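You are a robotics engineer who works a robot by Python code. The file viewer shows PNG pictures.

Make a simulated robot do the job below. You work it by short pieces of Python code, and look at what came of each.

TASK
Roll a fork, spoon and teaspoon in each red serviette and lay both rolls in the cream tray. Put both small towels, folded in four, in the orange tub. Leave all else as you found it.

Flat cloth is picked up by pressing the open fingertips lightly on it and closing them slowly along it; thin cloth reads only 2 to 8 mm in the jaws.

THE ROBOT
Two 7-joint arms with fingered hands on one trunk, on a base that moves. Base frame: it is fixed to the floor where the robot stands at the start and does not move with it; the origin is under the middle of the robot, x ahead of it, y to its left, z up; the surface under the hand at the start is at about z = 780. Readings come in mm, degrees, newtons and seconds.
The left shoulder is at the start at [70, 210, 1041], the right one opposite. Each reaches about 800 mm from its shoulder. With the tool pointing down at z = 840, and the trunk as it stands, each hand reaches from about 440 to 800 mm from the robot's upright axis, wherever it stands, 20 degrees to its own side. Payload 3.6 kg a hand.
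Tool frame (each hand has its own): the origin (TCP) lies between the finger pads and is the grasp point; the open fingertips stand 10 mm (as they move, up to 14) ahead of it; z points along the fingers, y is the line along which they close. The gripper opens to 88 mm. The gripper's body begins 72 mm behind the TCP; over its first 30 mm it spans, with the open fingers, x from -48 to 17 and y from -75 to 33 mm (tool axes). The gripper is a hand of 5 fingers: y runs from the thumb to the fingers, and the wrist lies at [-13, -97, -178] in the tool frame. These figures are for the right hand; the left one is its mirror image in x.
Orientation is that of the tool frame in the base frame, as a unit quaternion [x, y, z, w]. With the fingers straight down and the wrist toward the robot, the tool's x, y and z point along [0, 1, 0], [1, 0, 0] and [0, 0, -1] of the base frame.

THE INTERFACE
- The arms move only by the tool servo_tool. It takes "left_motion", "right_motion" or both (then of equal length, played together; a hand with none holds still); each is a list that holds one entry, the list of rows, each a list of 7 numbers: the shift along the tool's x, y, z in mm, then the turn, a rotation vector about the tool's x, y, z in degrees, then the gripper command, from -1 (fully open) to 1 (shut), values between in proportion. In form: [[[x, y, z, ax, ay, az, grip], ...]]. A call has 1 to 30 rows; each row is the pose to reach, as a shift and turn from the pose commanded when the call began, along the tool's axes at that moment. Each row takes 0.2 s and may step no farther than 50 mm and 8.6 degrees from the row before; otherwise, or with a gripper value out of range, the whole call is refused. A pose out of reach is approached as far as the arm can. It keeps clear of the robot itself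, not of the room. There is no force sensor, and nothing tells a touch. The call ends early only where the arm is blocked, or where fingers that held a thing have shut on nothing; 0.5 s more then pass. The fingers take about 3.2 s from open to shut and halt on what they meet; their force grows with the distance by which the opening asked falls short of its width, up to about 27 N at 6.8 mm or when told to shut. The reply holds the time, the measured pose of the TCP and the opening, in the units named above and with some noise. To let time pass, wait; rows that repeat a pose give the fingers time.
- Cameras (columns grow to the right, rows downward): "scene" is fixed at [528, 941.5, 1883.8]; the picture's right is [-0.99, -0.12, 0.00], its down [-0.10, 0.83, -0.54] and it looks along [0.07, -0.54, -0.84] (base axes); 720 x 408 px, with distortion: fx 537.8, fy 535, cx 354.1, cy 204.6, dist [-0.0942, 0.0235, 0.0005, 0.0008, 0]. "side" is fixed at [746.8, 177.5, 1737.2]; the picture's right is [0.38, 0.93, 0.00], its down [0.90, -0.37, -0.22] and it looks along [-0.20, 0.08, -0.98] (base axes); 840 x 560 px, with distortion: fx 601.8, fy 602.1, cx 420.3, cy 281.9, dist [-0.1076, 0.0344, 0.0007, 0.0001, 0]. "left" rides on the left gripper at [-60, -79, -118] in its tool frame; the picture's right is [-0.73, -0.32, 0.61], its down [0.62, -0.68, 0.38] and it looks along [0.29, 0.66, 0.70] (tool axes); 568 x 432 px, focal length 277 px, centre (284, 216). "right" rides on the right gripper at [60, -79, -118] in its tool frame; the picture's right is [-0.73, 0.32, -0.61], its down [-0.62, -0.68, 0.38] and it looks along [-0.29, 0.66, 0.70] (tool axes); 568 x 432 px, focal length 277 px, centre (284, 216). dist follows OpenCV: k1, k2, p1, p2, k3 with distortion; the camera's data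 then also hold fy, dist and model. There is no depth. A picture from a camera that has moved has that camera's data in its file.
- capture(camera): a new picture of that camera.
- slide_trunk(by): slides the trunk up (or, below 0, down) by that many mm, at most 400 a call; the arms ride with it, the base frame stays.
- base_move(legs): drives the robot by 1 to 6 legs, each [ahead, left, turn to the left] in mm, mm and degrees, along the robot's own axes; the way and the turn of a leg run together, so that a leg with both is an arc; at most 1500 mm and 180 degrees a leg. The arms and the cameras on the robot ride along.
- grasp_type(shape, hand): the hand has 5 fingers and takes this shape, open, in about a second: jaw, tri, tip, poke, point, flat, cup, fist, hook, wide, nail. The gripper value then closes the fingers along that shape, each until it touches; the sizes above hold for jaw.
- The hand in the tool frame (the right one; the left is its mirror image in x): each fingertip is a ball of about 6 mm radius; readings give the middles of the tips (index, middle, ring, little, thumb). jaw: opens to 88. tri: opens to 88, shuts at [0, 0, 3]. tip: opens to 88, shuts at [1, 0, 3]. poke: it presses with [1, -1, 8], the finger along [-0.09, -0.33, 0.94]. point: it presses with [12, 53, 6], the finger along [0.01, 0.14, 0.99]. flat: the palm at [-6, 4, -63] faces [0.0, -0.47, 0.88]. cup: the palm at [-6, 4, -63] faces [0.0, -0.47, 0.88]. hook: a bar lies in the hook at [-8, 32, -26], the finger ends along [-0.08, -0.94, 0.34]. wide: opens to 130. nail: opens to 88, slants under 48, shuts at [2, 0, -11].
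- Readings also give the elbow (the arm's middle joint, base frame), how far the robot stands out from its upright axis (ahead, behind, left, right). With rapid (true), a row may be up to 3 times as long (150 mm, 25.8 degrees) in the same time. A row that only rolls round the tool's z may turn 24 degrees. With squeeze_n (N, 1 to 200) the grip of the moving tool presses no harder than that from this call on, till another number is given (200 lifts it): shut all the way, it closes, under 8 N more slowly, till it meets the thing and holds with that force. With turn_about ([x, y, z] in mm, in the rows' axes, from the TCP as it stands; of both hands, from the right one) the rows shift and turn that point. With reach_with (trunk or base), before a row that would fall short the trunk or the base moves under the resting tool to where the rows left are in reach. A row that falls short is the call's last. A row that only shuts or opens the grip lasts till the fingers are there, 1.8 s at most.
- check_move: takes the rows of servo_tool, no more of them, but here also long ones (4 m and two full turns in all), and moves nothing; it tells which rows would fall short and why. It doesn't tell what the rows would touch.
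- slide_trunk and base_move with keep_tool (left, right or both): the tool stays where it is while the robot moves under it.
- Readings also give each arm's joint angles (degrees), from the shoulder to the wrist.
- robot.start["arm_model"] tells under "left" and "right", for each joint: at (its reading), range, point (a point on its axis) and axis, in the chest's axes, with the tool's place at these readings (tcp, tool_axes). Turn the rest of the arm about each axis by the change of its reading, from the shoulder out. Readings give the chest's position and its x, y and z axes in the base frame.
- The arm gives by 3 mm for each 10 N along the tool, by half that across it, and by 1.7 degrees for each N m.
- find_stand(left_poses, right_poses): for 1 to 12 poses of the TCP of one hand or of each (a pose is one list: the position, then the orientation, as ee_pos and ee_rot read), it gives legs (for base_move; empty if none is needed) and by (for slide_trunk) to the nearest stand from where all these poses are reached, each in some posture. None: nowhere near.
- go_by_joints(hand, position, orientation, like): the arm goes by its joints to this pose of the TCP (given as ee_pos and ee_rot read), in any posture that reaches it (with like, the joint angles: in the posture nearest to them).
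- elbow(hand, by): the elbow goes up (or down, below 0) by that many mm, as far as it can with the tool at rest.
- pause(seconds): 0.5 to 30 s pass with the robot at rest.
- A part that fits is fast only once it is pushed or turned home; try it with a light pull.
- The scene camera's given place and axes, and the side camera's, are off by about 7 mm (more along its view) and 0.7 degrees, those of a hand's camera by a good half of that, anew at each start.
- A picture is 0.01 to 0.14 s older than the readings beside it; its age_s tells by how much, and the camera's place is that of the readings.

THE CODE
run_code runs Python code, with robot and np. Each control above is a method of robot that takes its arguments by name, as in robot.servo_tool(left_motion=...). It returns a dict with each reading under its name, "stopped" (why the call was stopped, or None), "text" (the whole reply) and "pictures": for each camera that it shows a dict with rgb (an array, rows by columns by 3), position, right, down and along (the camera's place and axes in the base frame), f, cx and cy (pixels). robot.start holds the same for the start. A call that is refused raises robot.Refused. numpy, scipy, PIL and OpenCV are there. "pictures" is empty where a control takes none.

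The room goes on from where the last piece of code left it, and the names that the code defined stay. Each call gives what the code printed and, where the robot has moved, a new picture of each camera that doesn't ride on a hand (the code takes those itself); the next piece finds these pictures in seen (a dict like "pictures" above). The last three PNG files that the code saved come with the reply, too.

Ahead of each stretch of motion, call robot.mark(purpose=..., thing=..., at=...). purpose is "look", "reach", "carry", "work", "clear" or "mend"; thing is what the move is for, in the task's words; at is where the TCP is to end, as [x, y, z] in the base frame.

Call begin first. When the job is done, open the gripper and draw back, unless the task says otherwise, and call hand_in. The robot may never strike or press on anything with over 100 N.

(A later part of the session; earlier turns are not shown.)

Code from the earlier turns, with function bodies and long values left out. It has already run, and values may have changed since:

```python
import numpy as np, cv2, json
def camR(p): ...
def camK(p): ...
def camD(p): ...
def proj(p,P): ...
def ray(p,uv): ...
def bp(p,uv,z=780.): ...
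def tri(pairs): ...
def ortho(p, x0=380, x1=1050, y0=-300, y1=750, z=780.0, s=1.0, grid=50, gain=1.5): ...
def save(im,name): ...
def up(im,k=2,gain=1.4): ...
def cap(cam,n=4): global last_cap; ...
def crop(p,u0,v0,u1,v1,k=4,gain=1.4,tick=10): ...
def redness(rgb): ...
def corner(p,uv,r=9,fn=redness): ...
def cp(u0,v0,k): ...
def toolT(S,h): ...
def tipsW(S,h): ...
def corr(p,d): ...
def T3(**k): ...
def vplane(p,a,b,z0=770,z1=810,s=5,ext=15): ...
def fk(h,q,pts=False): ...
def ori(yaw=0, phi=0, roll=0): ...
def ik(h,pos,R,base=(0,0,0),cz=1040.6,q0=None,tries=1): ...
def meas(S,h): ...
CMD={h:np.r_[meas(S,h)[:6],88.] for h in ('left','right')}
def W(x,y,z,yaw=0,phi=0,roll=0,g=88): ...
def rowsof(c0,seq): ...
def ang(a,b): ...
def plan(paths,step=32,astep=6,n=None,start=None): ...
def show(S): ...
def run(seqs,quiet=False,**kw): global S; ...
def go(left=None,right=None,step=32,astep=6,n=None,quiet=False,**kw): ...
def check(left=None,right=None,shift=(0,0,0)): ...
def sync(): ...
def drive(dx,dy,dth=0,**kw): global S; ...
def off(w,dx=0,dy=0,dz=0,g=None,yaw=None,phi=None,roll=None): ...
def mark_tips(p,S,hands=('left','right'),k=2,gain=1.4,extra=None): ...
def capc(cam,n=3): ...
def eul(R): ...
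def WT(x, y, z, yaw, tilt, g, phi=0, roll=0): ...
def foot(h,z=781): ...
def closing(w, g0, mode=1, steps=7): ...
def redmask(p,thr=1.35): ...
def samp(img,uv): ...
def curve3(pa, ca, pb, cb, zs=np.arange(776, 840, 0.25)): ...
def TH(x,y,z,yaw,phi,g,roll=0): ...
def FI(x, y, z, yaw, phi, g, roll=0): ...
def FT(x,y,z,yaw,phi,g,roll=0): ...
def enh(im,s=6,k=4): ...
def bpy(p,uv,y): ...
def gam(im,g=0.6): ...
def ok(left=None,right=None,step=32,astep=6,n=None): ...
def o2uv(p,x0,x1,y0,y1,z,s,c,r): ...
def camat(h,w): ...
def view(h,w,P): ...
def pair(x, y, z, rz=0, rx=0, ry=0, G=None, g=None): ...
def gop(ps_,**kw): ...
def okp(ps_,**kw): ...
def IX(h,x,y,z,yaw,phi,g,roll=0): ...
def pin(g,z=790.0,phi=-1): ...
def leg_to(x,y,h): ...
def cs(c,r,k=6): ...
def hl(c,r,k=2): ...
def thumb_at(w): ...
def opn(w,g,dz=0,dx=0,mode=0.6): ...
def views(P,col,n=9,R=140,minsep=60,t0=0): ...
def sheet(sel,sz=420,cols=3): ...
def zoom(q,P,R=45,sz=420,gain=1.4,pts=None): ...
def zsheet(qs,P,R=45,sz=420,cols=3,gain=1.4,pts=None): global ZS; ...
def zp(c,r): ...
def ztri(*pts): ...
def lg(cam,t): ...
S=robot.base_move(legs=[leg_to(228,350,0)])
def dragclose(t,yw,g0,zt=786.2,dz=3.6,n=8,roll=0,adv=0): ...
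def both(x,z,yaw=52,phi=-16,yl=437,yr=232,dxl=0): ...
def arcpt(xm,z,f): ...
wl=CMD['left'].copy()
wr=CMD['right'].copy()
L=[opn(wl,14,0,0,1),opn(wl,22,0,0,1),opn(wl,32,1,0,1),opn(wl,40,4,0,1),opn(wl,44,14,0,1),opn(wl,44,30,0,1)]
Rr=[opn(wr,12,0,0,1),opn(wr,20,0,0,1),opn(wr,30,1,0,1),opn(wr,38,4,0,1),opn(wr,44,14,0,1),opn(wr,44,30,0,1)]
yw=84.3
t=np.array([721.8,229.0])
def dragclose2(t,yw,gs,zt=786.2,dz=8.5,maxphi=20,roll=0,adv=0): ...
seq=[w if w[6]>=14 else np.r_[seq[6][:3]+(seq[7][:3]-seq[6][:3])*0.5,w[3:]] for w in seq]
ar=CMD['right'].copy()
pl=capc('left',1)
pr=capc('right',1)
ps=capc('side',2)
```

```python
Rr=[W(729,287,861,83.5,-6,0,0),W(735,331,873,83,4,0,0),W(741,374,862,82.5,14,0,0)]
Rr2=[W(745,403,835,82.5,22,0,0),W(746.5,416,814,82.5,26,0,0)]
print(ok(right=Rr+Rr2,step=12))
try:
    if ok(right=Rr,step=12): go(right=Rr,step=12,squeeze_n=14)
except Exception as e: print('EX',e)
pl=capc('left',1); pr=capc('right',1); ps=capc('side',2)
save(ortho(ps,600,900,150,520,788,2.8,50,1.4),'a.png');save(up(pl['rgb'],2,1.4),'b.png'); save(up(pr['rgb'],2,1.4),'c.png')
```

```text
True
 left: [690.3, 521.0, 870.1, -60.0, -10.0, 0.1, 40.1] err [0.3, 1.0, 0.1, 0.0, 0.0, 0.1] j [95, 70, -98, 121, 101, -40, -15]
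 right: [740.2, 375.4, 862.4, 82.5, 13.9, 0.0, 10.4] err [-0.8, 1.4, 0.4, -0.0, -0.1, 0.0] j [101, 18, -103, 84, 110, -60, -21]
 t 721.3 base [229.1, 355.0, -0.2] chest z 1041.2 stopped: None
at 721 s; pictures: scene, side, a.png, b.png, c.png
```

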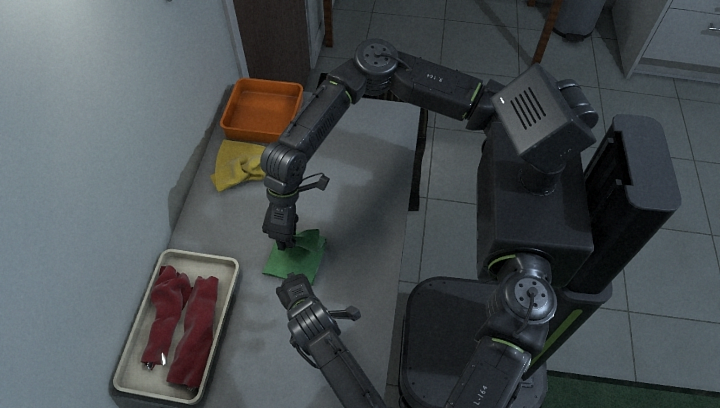

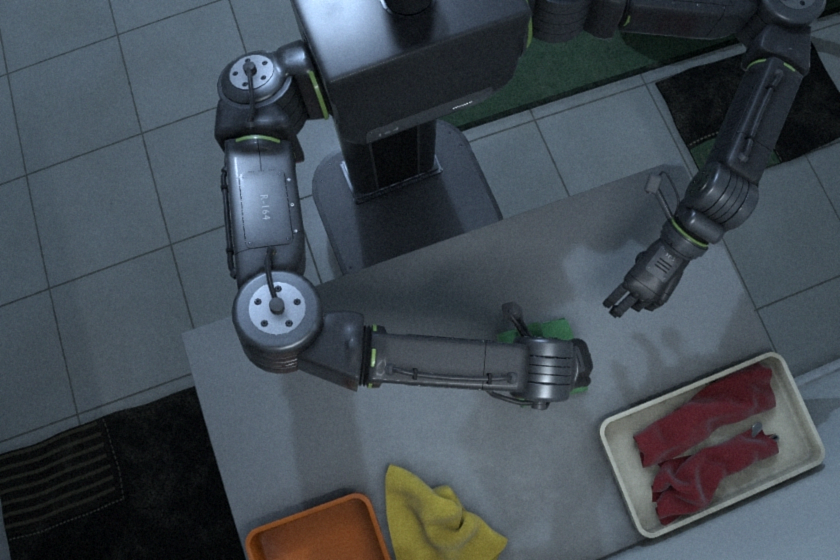

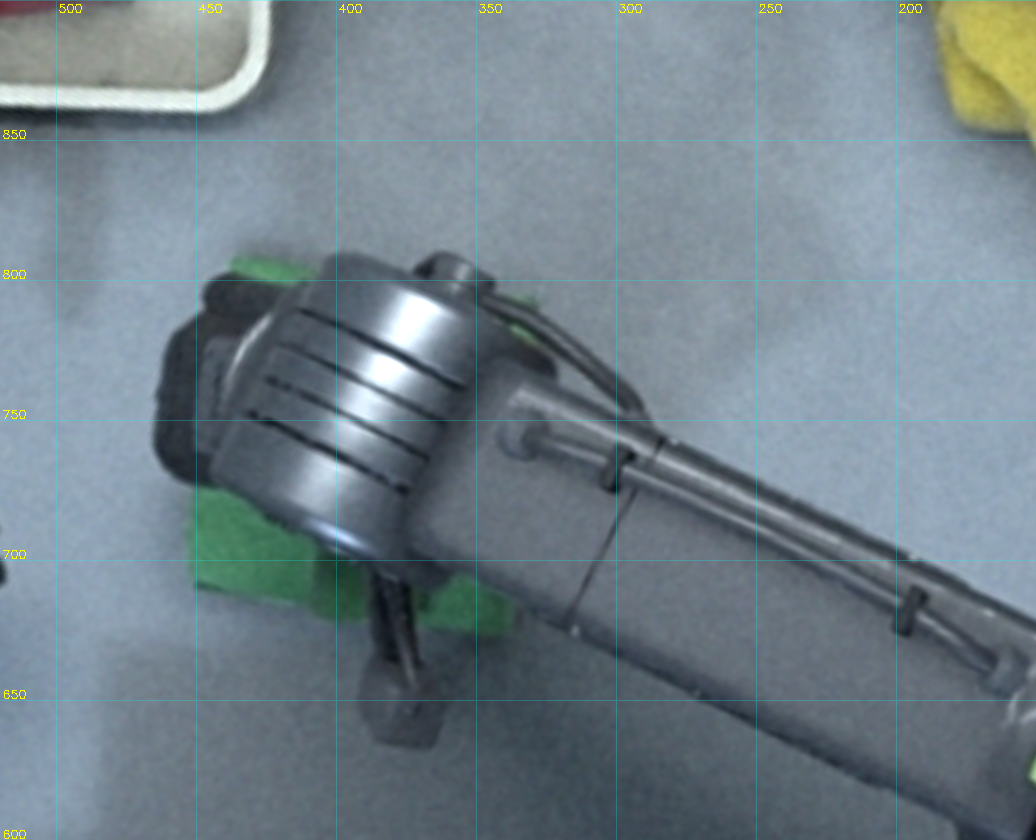

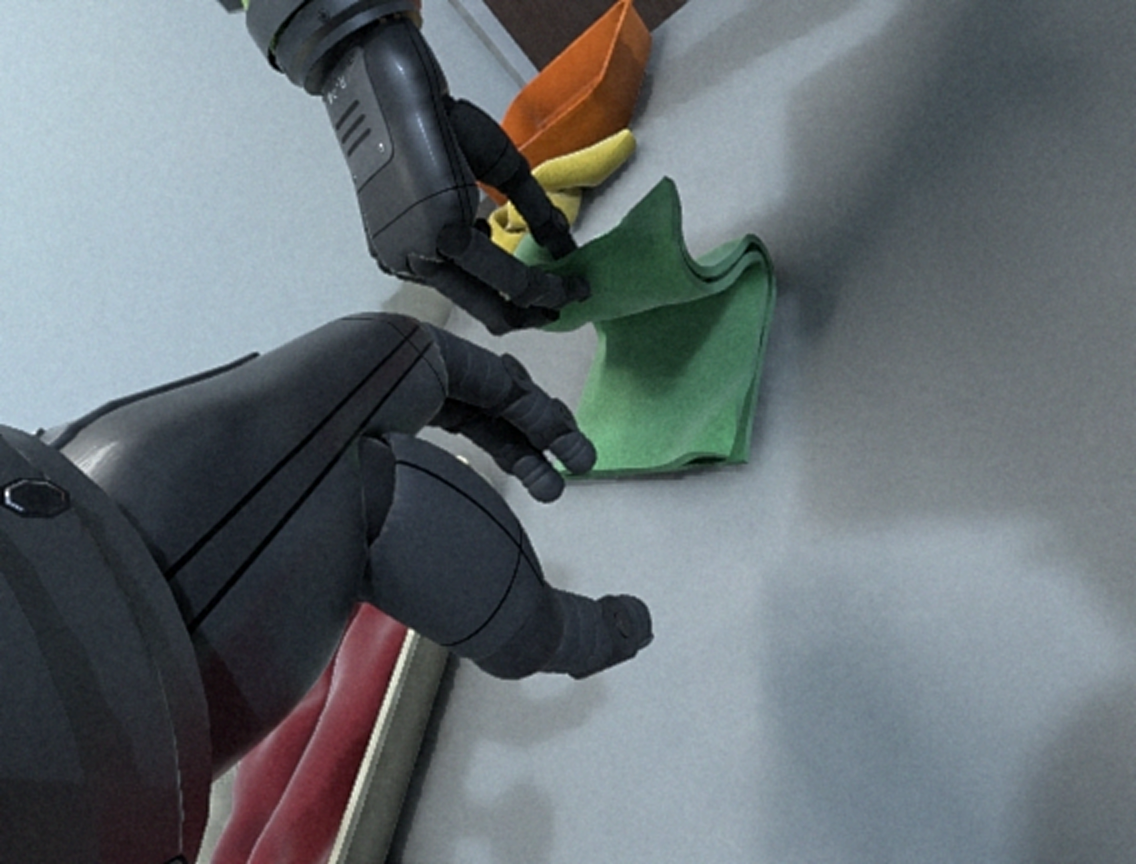

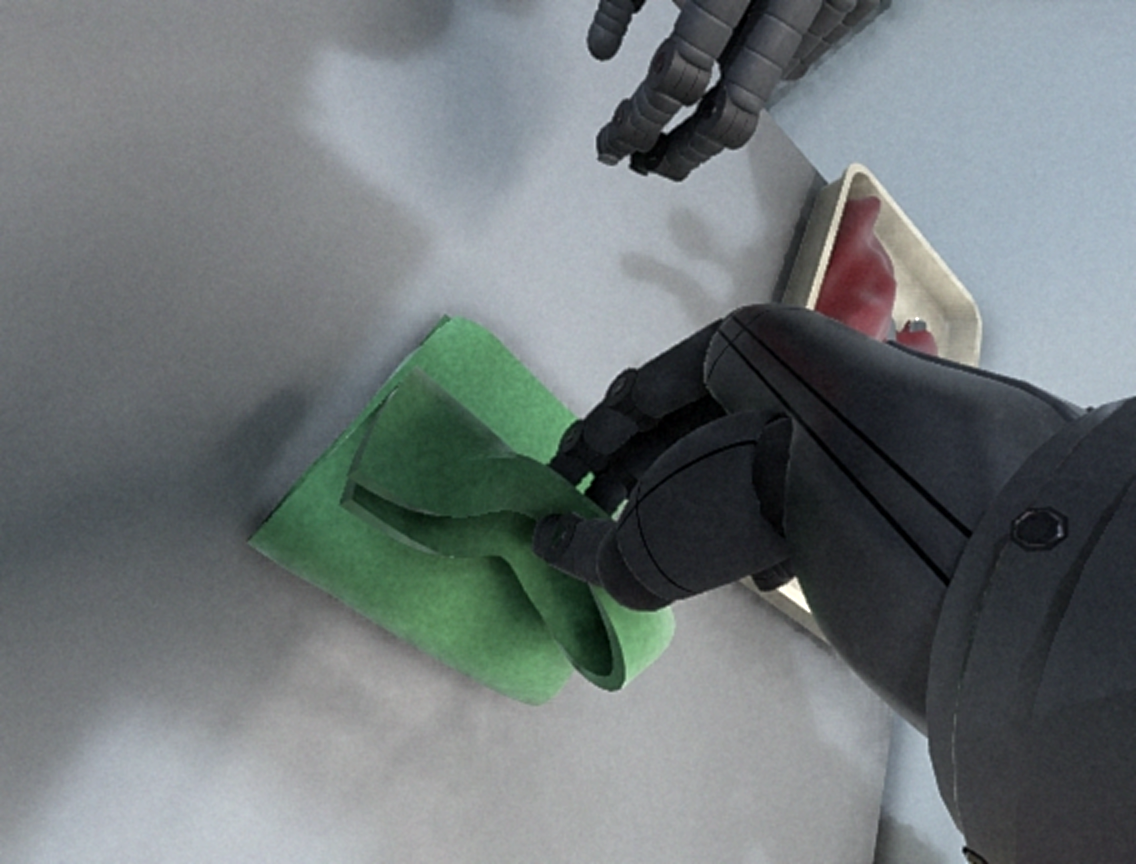

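```python
Rr2=[W(744,398,842,82.5,24,0,0),W(746,412,820,82.5,32,0,0)]
try:
    if ok(right=Rr2,step=9): go(right=Rr2,step=9,squeeze_n=14)
except Exception as e: print('EX',e)
pl=capc('left',1); pr=capc('right',1); pc=capc('scene',2)
save(up(pl['rgb'],2,1.4),'b.png'); save(up(pr['rgb'],2,1.4),'c.png')
```

```text
left: [690.3, 521.0, 870.2, -60.0, -10.0, 0.1, 40.1] err [0.3, 1.0, 0.2, 0.0, 0.0, 0.1] j [95, 70, -98, 121, 101, -40, -15]
 right: [746.1, 413.1, 819.4, 82.5, 32.0, -0.1, 10.4] err [0.1, 1.1, -0.6, 0.0, -0.0, -0.1] j [98, -3, -108, 63, 108, -73, -21]
 t 723.4 base [229.1, 355.0, -0.1] chest z 1041.2 stopped: None
at 723 s; pictures: scene, side, b.png, c.png
```

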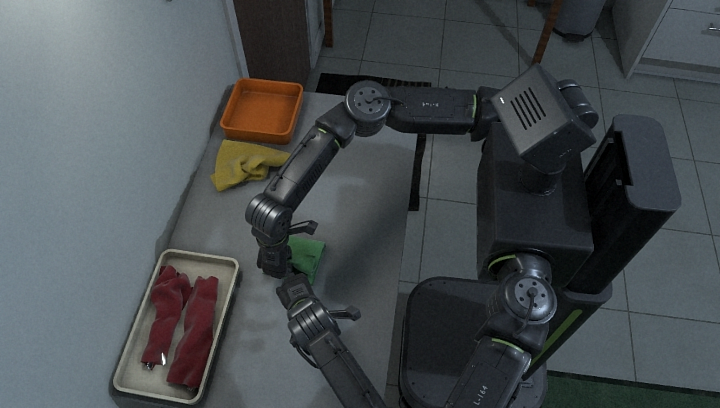

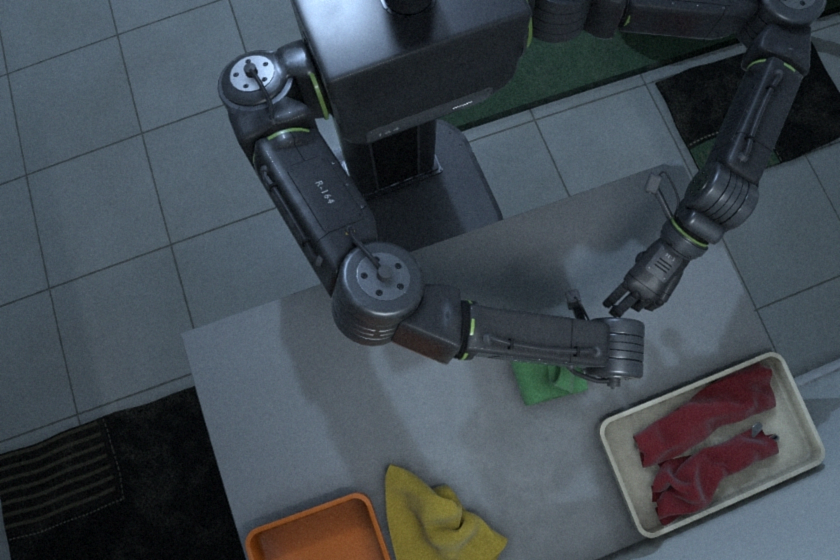

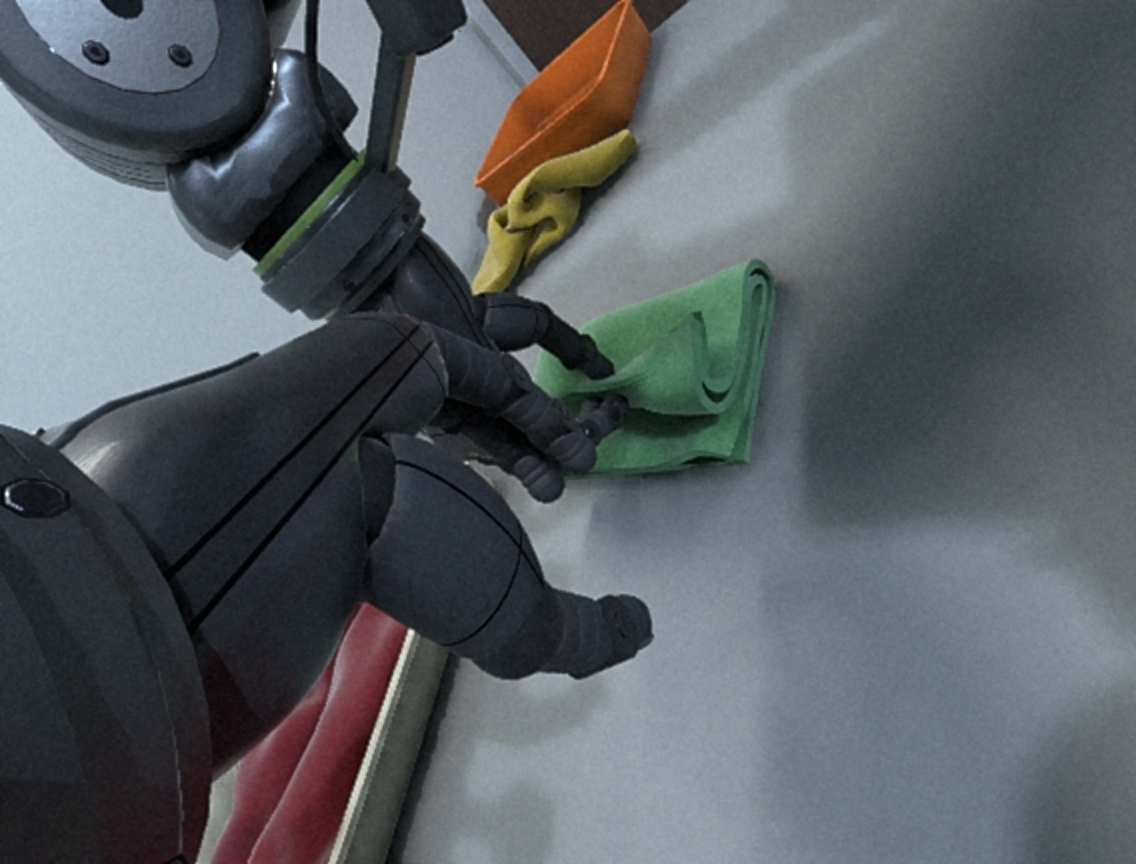

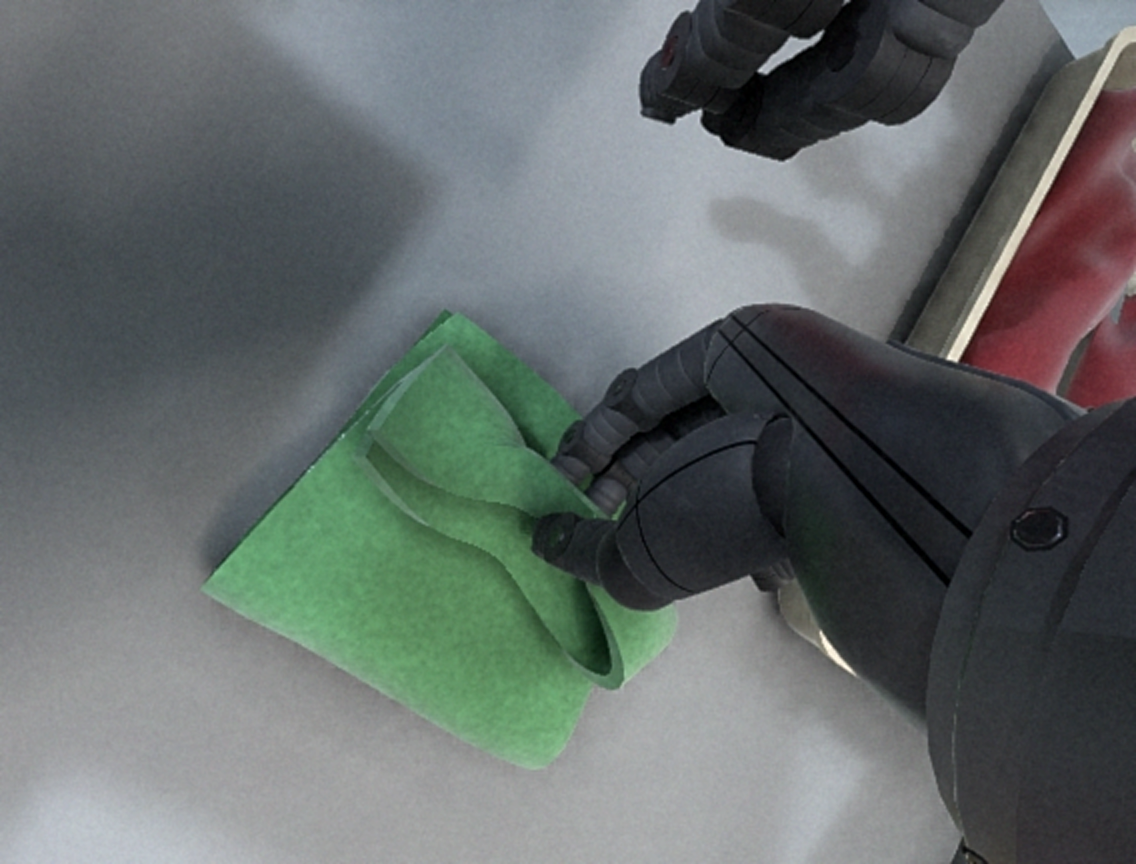

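```python
print('spine near',tri([(pl,hl(762,260)),(pr,hl(204,588))]))
print('bottom corner',tri([(pl,hl(748,462)),(pr,hl(447,311))]))
print('bend',tri([(pl,hl(718,413)),(pr,hl(448,347))]))
print('hem corner',tri([(pl,hl(697,313)),(pr,hl(370,428))]))
print('spine far',bp(pr,hl(540,768),795))
```

```text
spine near (array([673.72237421, 348.48709316, 799.00065471]), [np.float64(1.6239616293918884), np.float64(1.623961629392105)])
bottom corner (array([687.62567039, 450.61468073, 782.28750279]), [np.float64(1.3463136714687236), np.float64(1.3463136714687405)])
bend (array([692.01404705, 437.15190077, 802.94275543]), [np.float64(2.216087348270863), np.float64(2.216087348270933)])
hem corner (array([685.9261149 , 407.11399762, 833.07543597]), [np.float64(1.644427962135954), np.float64(1.6444279621358122)])
spine far [[793.09155897 337.8015572  795.        ]]
at 723 s; pictures: none, as the robot has not moved
```

```python
w=W(742.5,392,822,82.5,32,0,0)
go(right=[w],left=[off(CMD['left'],dy=25,dz=10)],step=7,squeeze_n=14,quiet=True)
robot.mark(purpose='clear',thing='green towel end',at=[735,350,870])
Rr=[off(w,g=18,dy=2),off(w,g=26,dy=4,dz=1),off(w,g=36,dy=6,dz=4),off(w,g=46,dy=8,dz=9),off(w,g=54,dy=10,dz=18,phi=28),off(w,g=56,dy=10,dz=32,phi=22),off(w,g=56,dy=4,dz=48,phi=16)]
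run({'right':np.array(Rr)},quiet=True)
go(right=[W(737,360,872,82.5,4,0,50),TH(732,316,850,82.5,-8,44)],step=16)
pl=capc('left',2); pr=capc('right',2); ps=capc('side',2)
save(ortho(ps,600,900,200,520,795,2.8,50,1.4),'a.png');save(up(pl['rgb'],2,1.4),'b.png'); save(up(pr['rgb'],2,1.4),'c.png')
```

```text
left: [690.4, 544.8, 879.9, -60.0, -10.0, 0.1, 40.0] err [0.4, -0.2, -0.1, 0.0, 0.0, 0.1] j [95, 74, -96, 119, 106, -43, -21]
 right: [735.6, 344.8, 855.7, 82.5, -7.7, -0.1, 43.0] err [-0.0, 1.4, -0.7, 0.0, 0.3, -0.1] j [90, 36, -94, 96, 111, -45, -32]
 t 730.2 base [229.1, 355.0, -0.2] chest z 1041.6 stopped: None
at 730 s; pictures: scene, side, a.png, b.png, c.png
```

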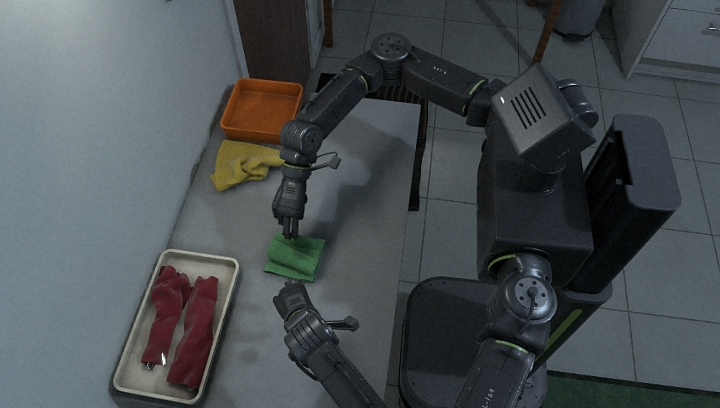

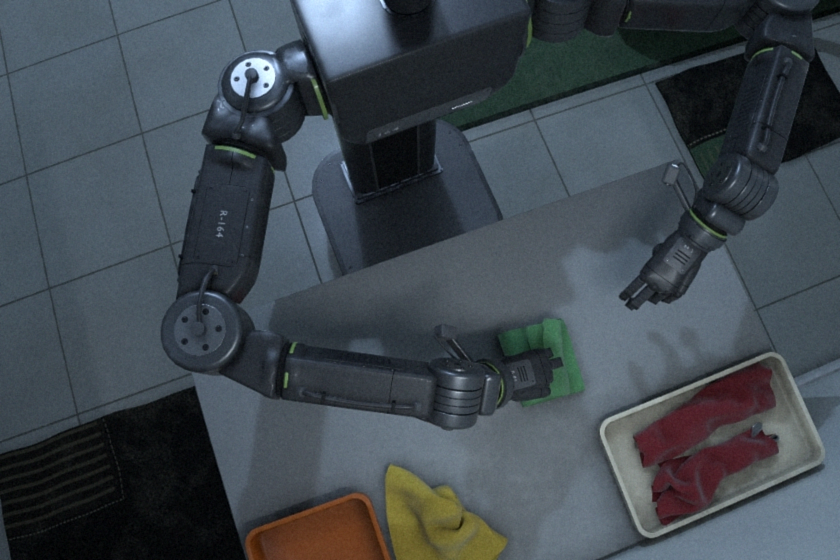

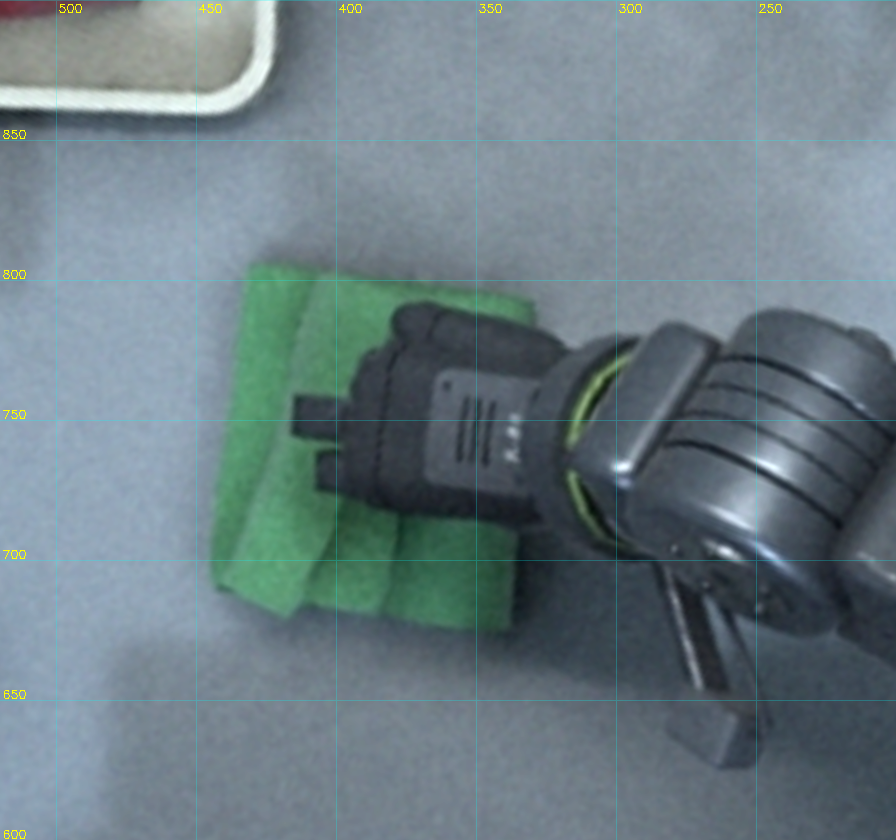

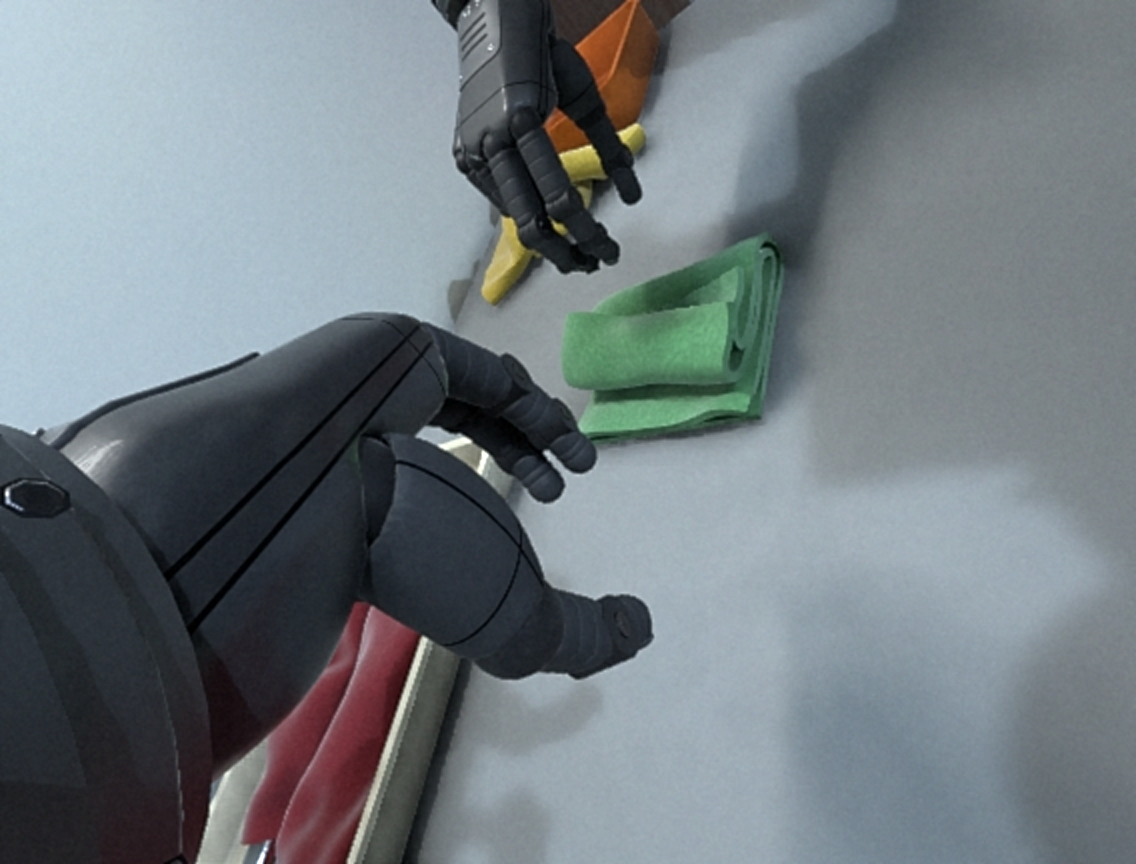

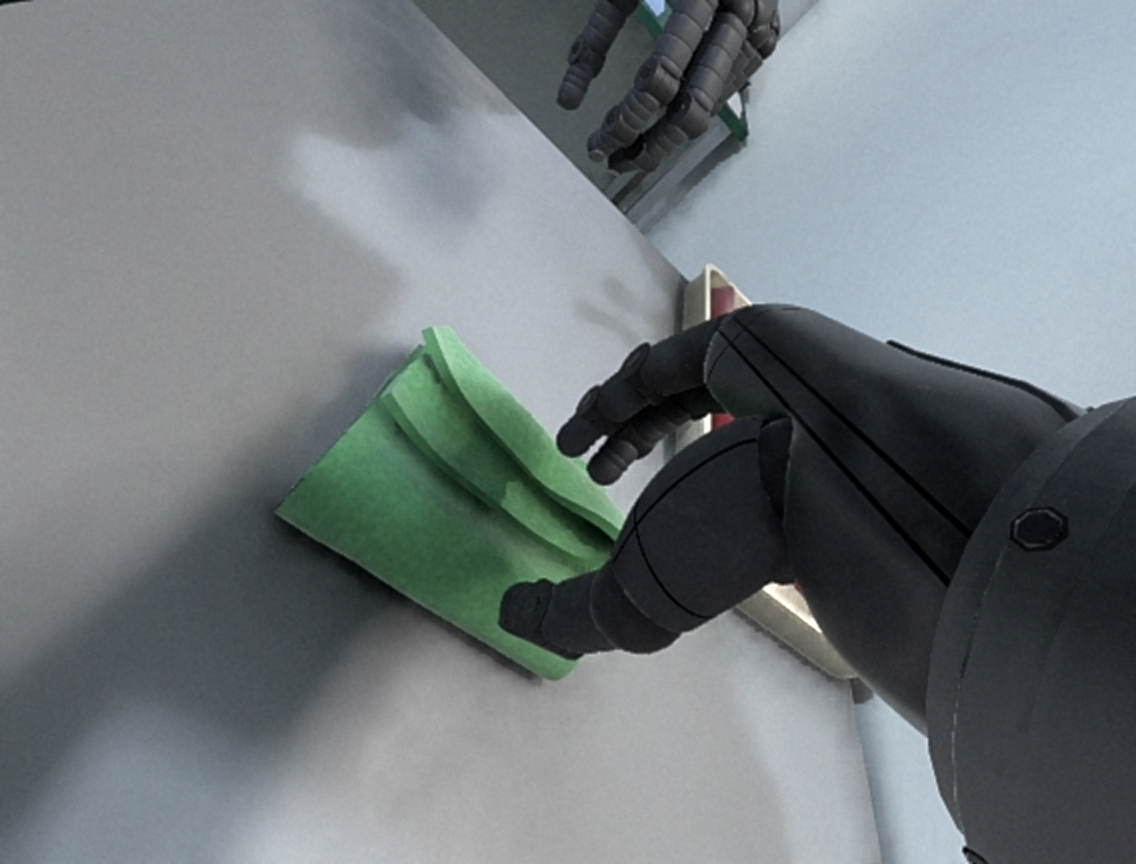

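```python
print('spine near',tri([(pl,hl(768,236)),(pr,hl(276,511))])[0],'far',bp(pr,hl(560,679),795))
def pinch_pose(T,F,yw,roll=0):
    # thumb-ball centre T, finger-ball centre F (in the vertical plane of the closing line)
    d=np.array(F,float)-np.array(T,float); L=np.linalg.norm(d); ph=-np.degrees(np.arcsin(d[2]/L))
    return TH(*T,yw,ph,max(L-12.6,0),roll)
robot.mark(purpose='reach',thing='fold of the green towel',at=[737,358,795])
yw=85; u=np.array([np.cos(np.radians(yw)),np.sin(np.radians(yw)),0]); sp=np.array([734,333.5,0.])
F=sp+34*u+[0,0,802.5]; T0=sp-9*u+[0,0,786.4]
w0=pinch_pose(T0,F,yw); print(w0.round(1))
seq=[pinch_pose(sp+s*u+[0,0,786.4],F,yw) for s in (-6,-3,0,3,6,9,12,15)]
print(seq[-1].round(1), ok(right=[off(w0,dz=20),w0]+seq))
go(right=[off(w0,dz=18),w0],step=10)
print(tipsW(S,'right').round(1)[[0,1,4]])
run({'right':np.array(seq)},squeeze_n=14)
print(tipsW(S,'right').round(1)[[0,1,4]])
pl=capc('left',2); pr=capc('right',2)
save(zsheet([pl,pr],[730,360,800],R=75,sz=600,cols=2),'a.png')
```

```text
spine near [674.06068001 337.72581918 796.29049657] far [[788.10057345 330.50162386 795.        ]]
[735.  345.1 796.8  85.  -20.5   0.   33.3]
[736.  356.3 796.4  85.  -40.3   0.   12.3] True
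 left: [689.9, 544.4, 880.3, -60.0, -10.0, 0.1, 40.0] err [-0.1, -0.6, 0.3, 0.0, 0.0, 0.1] j [95, 74, -96, 119, 106, -43, -21]
 right: [734.3, 346.1, 798.2, 84.9, -20.6, 0.1, 35.0] err [-0.7, 1.0, 1.4, -0.1, -0.1, 0.1] j [74, 39, -87, 93, 120, -38, -53]
 t 732.1 base [229.1, 355.0, -0.2] chest z 1041.0 stopped: None
[[729.  369.2 803.4]
 [742.8 368.  803.6]
 [732.5 325.2 787.6]]
 left: [690.2, 544.6, 880.1, -60.0, -10.0, 0.1, 40.0] err [0.2, -0.4, 0.1, 0.0, 0.0, 0.1] j [95, 74, -96, 119, 106, -43, -21]
 right: [735.4, 356.4, 796.4, 85.1, -40.0, -0.0, 13.6] err [-0.6, 0.1, 0.0, 0.1, 0.2, -0.0] j [54, 38, -69, 89, 135, -39, -78]
 t 734.3 base [229.1, 355.0, -0.1] chest z 1040.8 stopped: None
[[729.3 368.4 801.8]
 [743.8 366.3 802.7]
 [733.4 352.  792.3]]
at 734 s; pictures: scene, side, a.png
```

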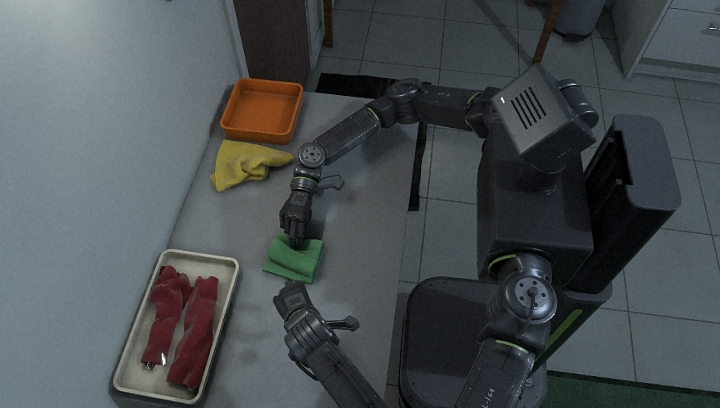

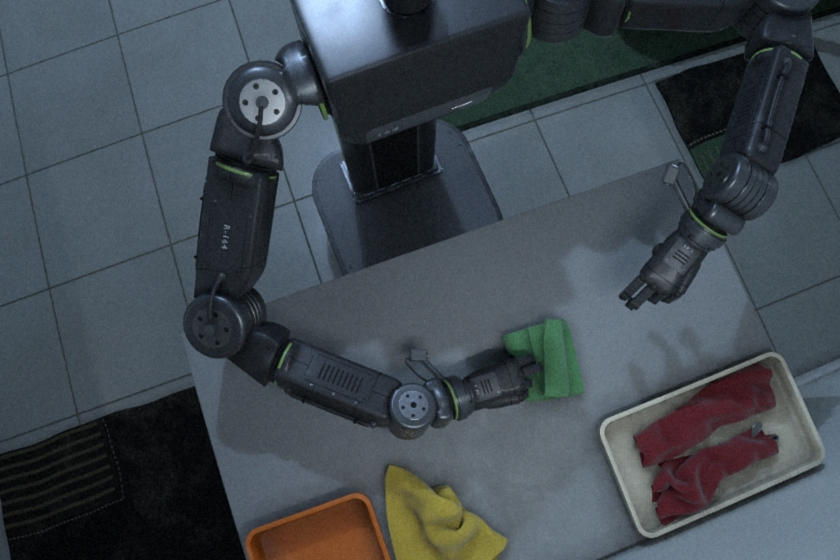

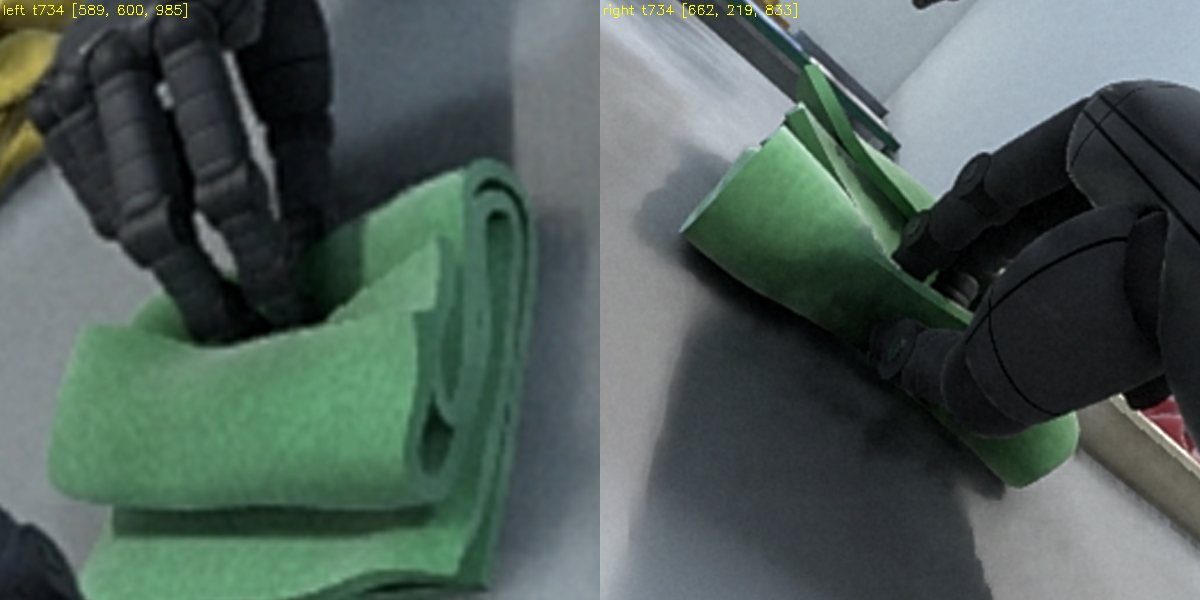

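```python
print(CMD)
show(S)
```

```text
{'left': array([690., 545., 880., -60., -10.,   0.,  40.]), 'right': array([735.99445413, 356.29671504, 796.35732292,  85.        , -40.27688821,   0.        ,  12.30401574])}
 left: [690.2, 544.6, 880.1, -60.0, -10.0, 0.1, 40.0] err [0.2, -0.4, 0.1, 0.0, 0.0, 0.1] j [95, 74, -96, 119, 106, -43, -21]
 right: [735.4, 356.4, 796.4, 85.1, -40.0, -0.0, 13.6] err [-0.6, 0.1, 0.0, 0.1, 0.2, -0.0] j [54, 38, -69, 89, 135, -39, -78]
 t 734.3 base [229.1, 355.0, -0.1] chest z 1040.8 stopped: None
at 734 s; pictures: none, as the robot has not moved
```

```python
ps=capc('side'); pc=capc('scene'); pr=capc('right'); pl=capc('left')
save(np.hstack([ortho(ps,480,1060,-160,780,782,1.0),]),'a.png')
save(up(pc['rgb'],2,1.3),'b.png')
save(np.hstack([up(pr['rgb'],1,1.3),up(pl['rgb'],1,1.3)]),'c.png')
```

```text
at 734 s; pictures: a.png, b.png, c.png
```

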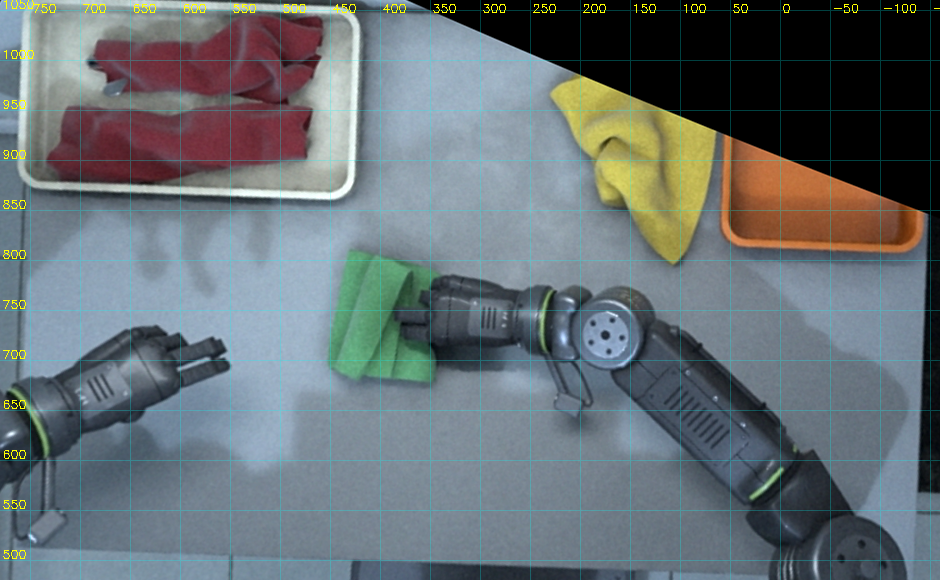

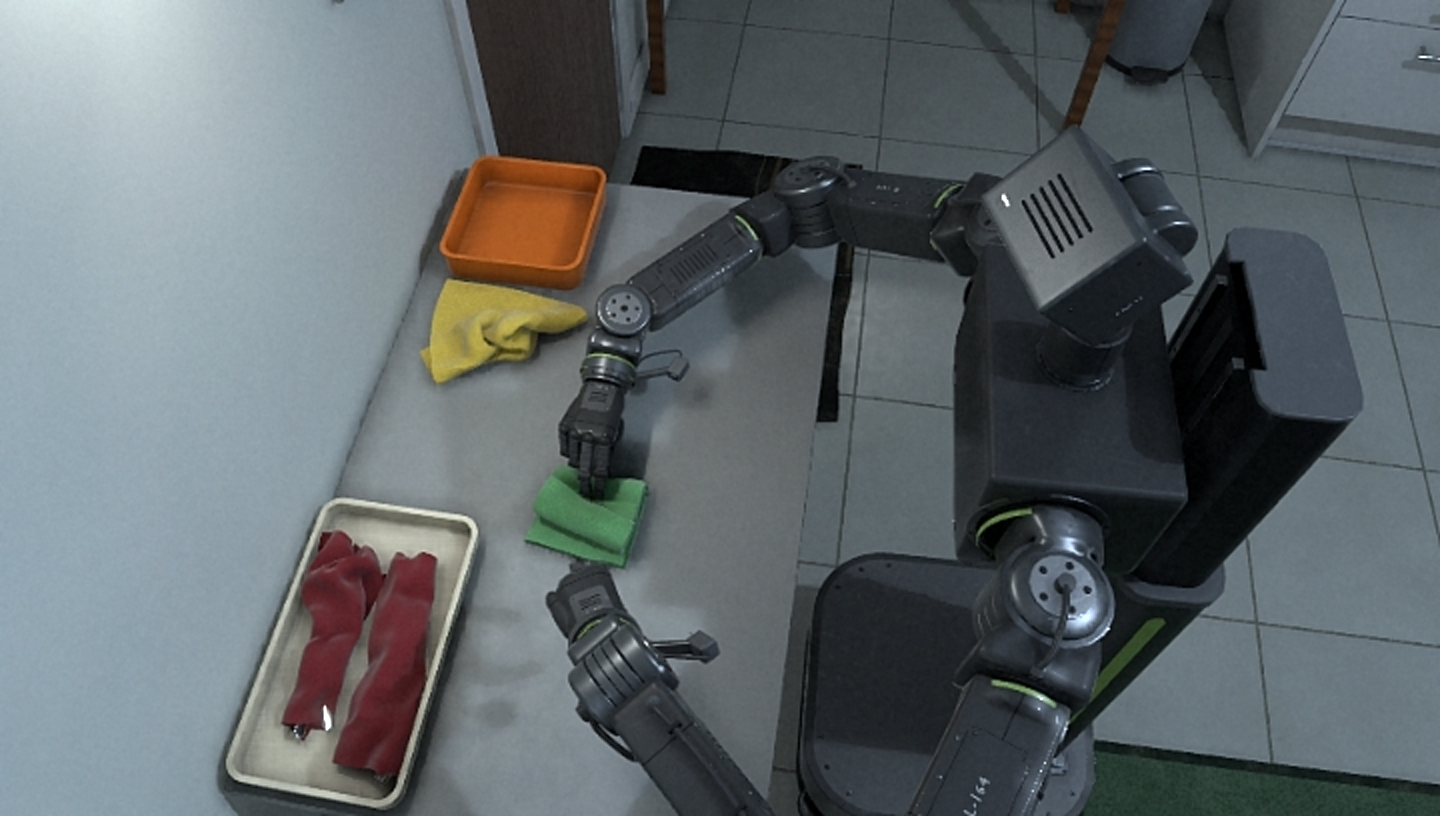

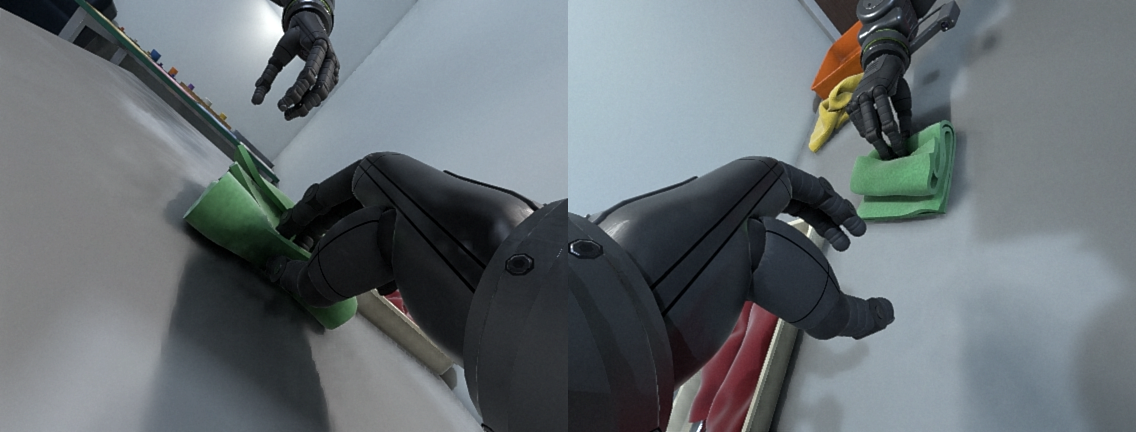

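```python
save(np.hstack([crop(pl,260,90,410,240,4,1.3),crop(pr,170,140,370,340,3,1.5)]),'a.png')
save(ortho(ps,650,830,300,480,790,4.0,grid=20),'b.png')
```

```text
at 734 s; pictures: a.png, b.png
```

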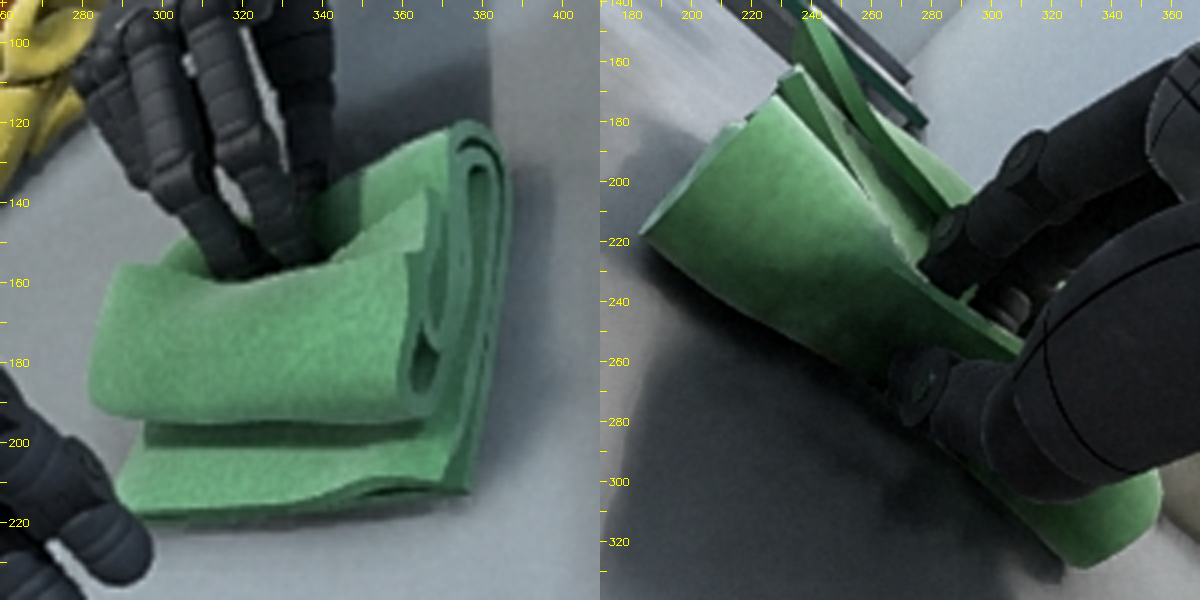

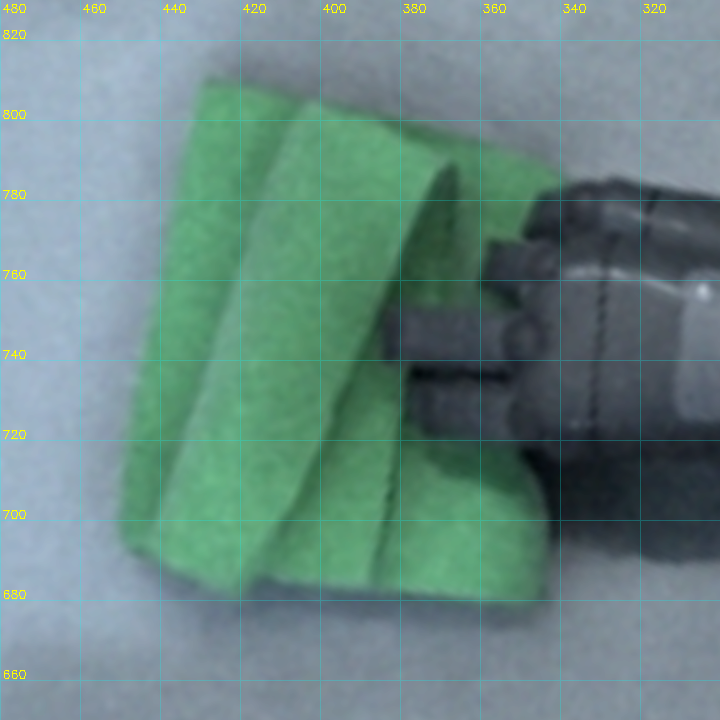

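```python
w=CMD['right'].copy()
robot.mark(purpose='carry',thing='green towel folded in four',at=[740,365,930])
w1=off(w,dz=0.5,g=0)
run({'right':np.array([w1,w1,off(w1,dz=2)])},squeeze_n=14)
go(right=[W(736,362,830,85,-34,0,0),W(738,368,880,85,-20,0,0),W(740,365,930,85,-8,0,0)],step=[12,18,20])
ps=capc('side'); pc=capc('scene'); pr=capc('right'); pl=capc('left')
save(np.hstack([up(pr['rgb'],1.5,1.3),up(pl['rgb'],1.5,1.3)]),'c.png')
save(crop(pc,230,180,370,320,6,1.4),'b.png')
```

```text
left: [690.3, 544.6, 880.0, -60.0, -10.0, 0.1, 40.0] err [0.3, -0.4, 0.0, 0.0, 0.0, 0.1] j [95, 74, -96, 119, 106, -43, -21]
 right: [735.1, 356.8, 798.2, 85.0, -40.0, -0.0, 12.8] err [-0.9, 0.5, -0.7, -0.0, 0.3, -0.0] j [54, 38, -69, 90, 135, -39, -78]
 t 735.5 base [229.1, 355.0, -0.1] chest z 1040.8 stopped: None
 left: [690.4, 544.9, 880.1, -60.0, -10.0, 0.1, 40.0] err [0.4, -0.1, 0.1, 0.0, 0.0, 0.1] j [95, 74, -96, 119, 106, -43, -21]
 right: [739.9, 366.2, 929.5, 84.8, -7.9, 0.1, 9.7] err [-0.1, 1.2, -0.5, -0.2, 0.1, 0.1] j [98, 31, -92, 92, 119, -52, -32]
 t 737.9 base [229.1, 355.0, -0.1] chest z 1040.9 stopped: None
at 739 s; pictures: scene, side, c.png, b.png
```

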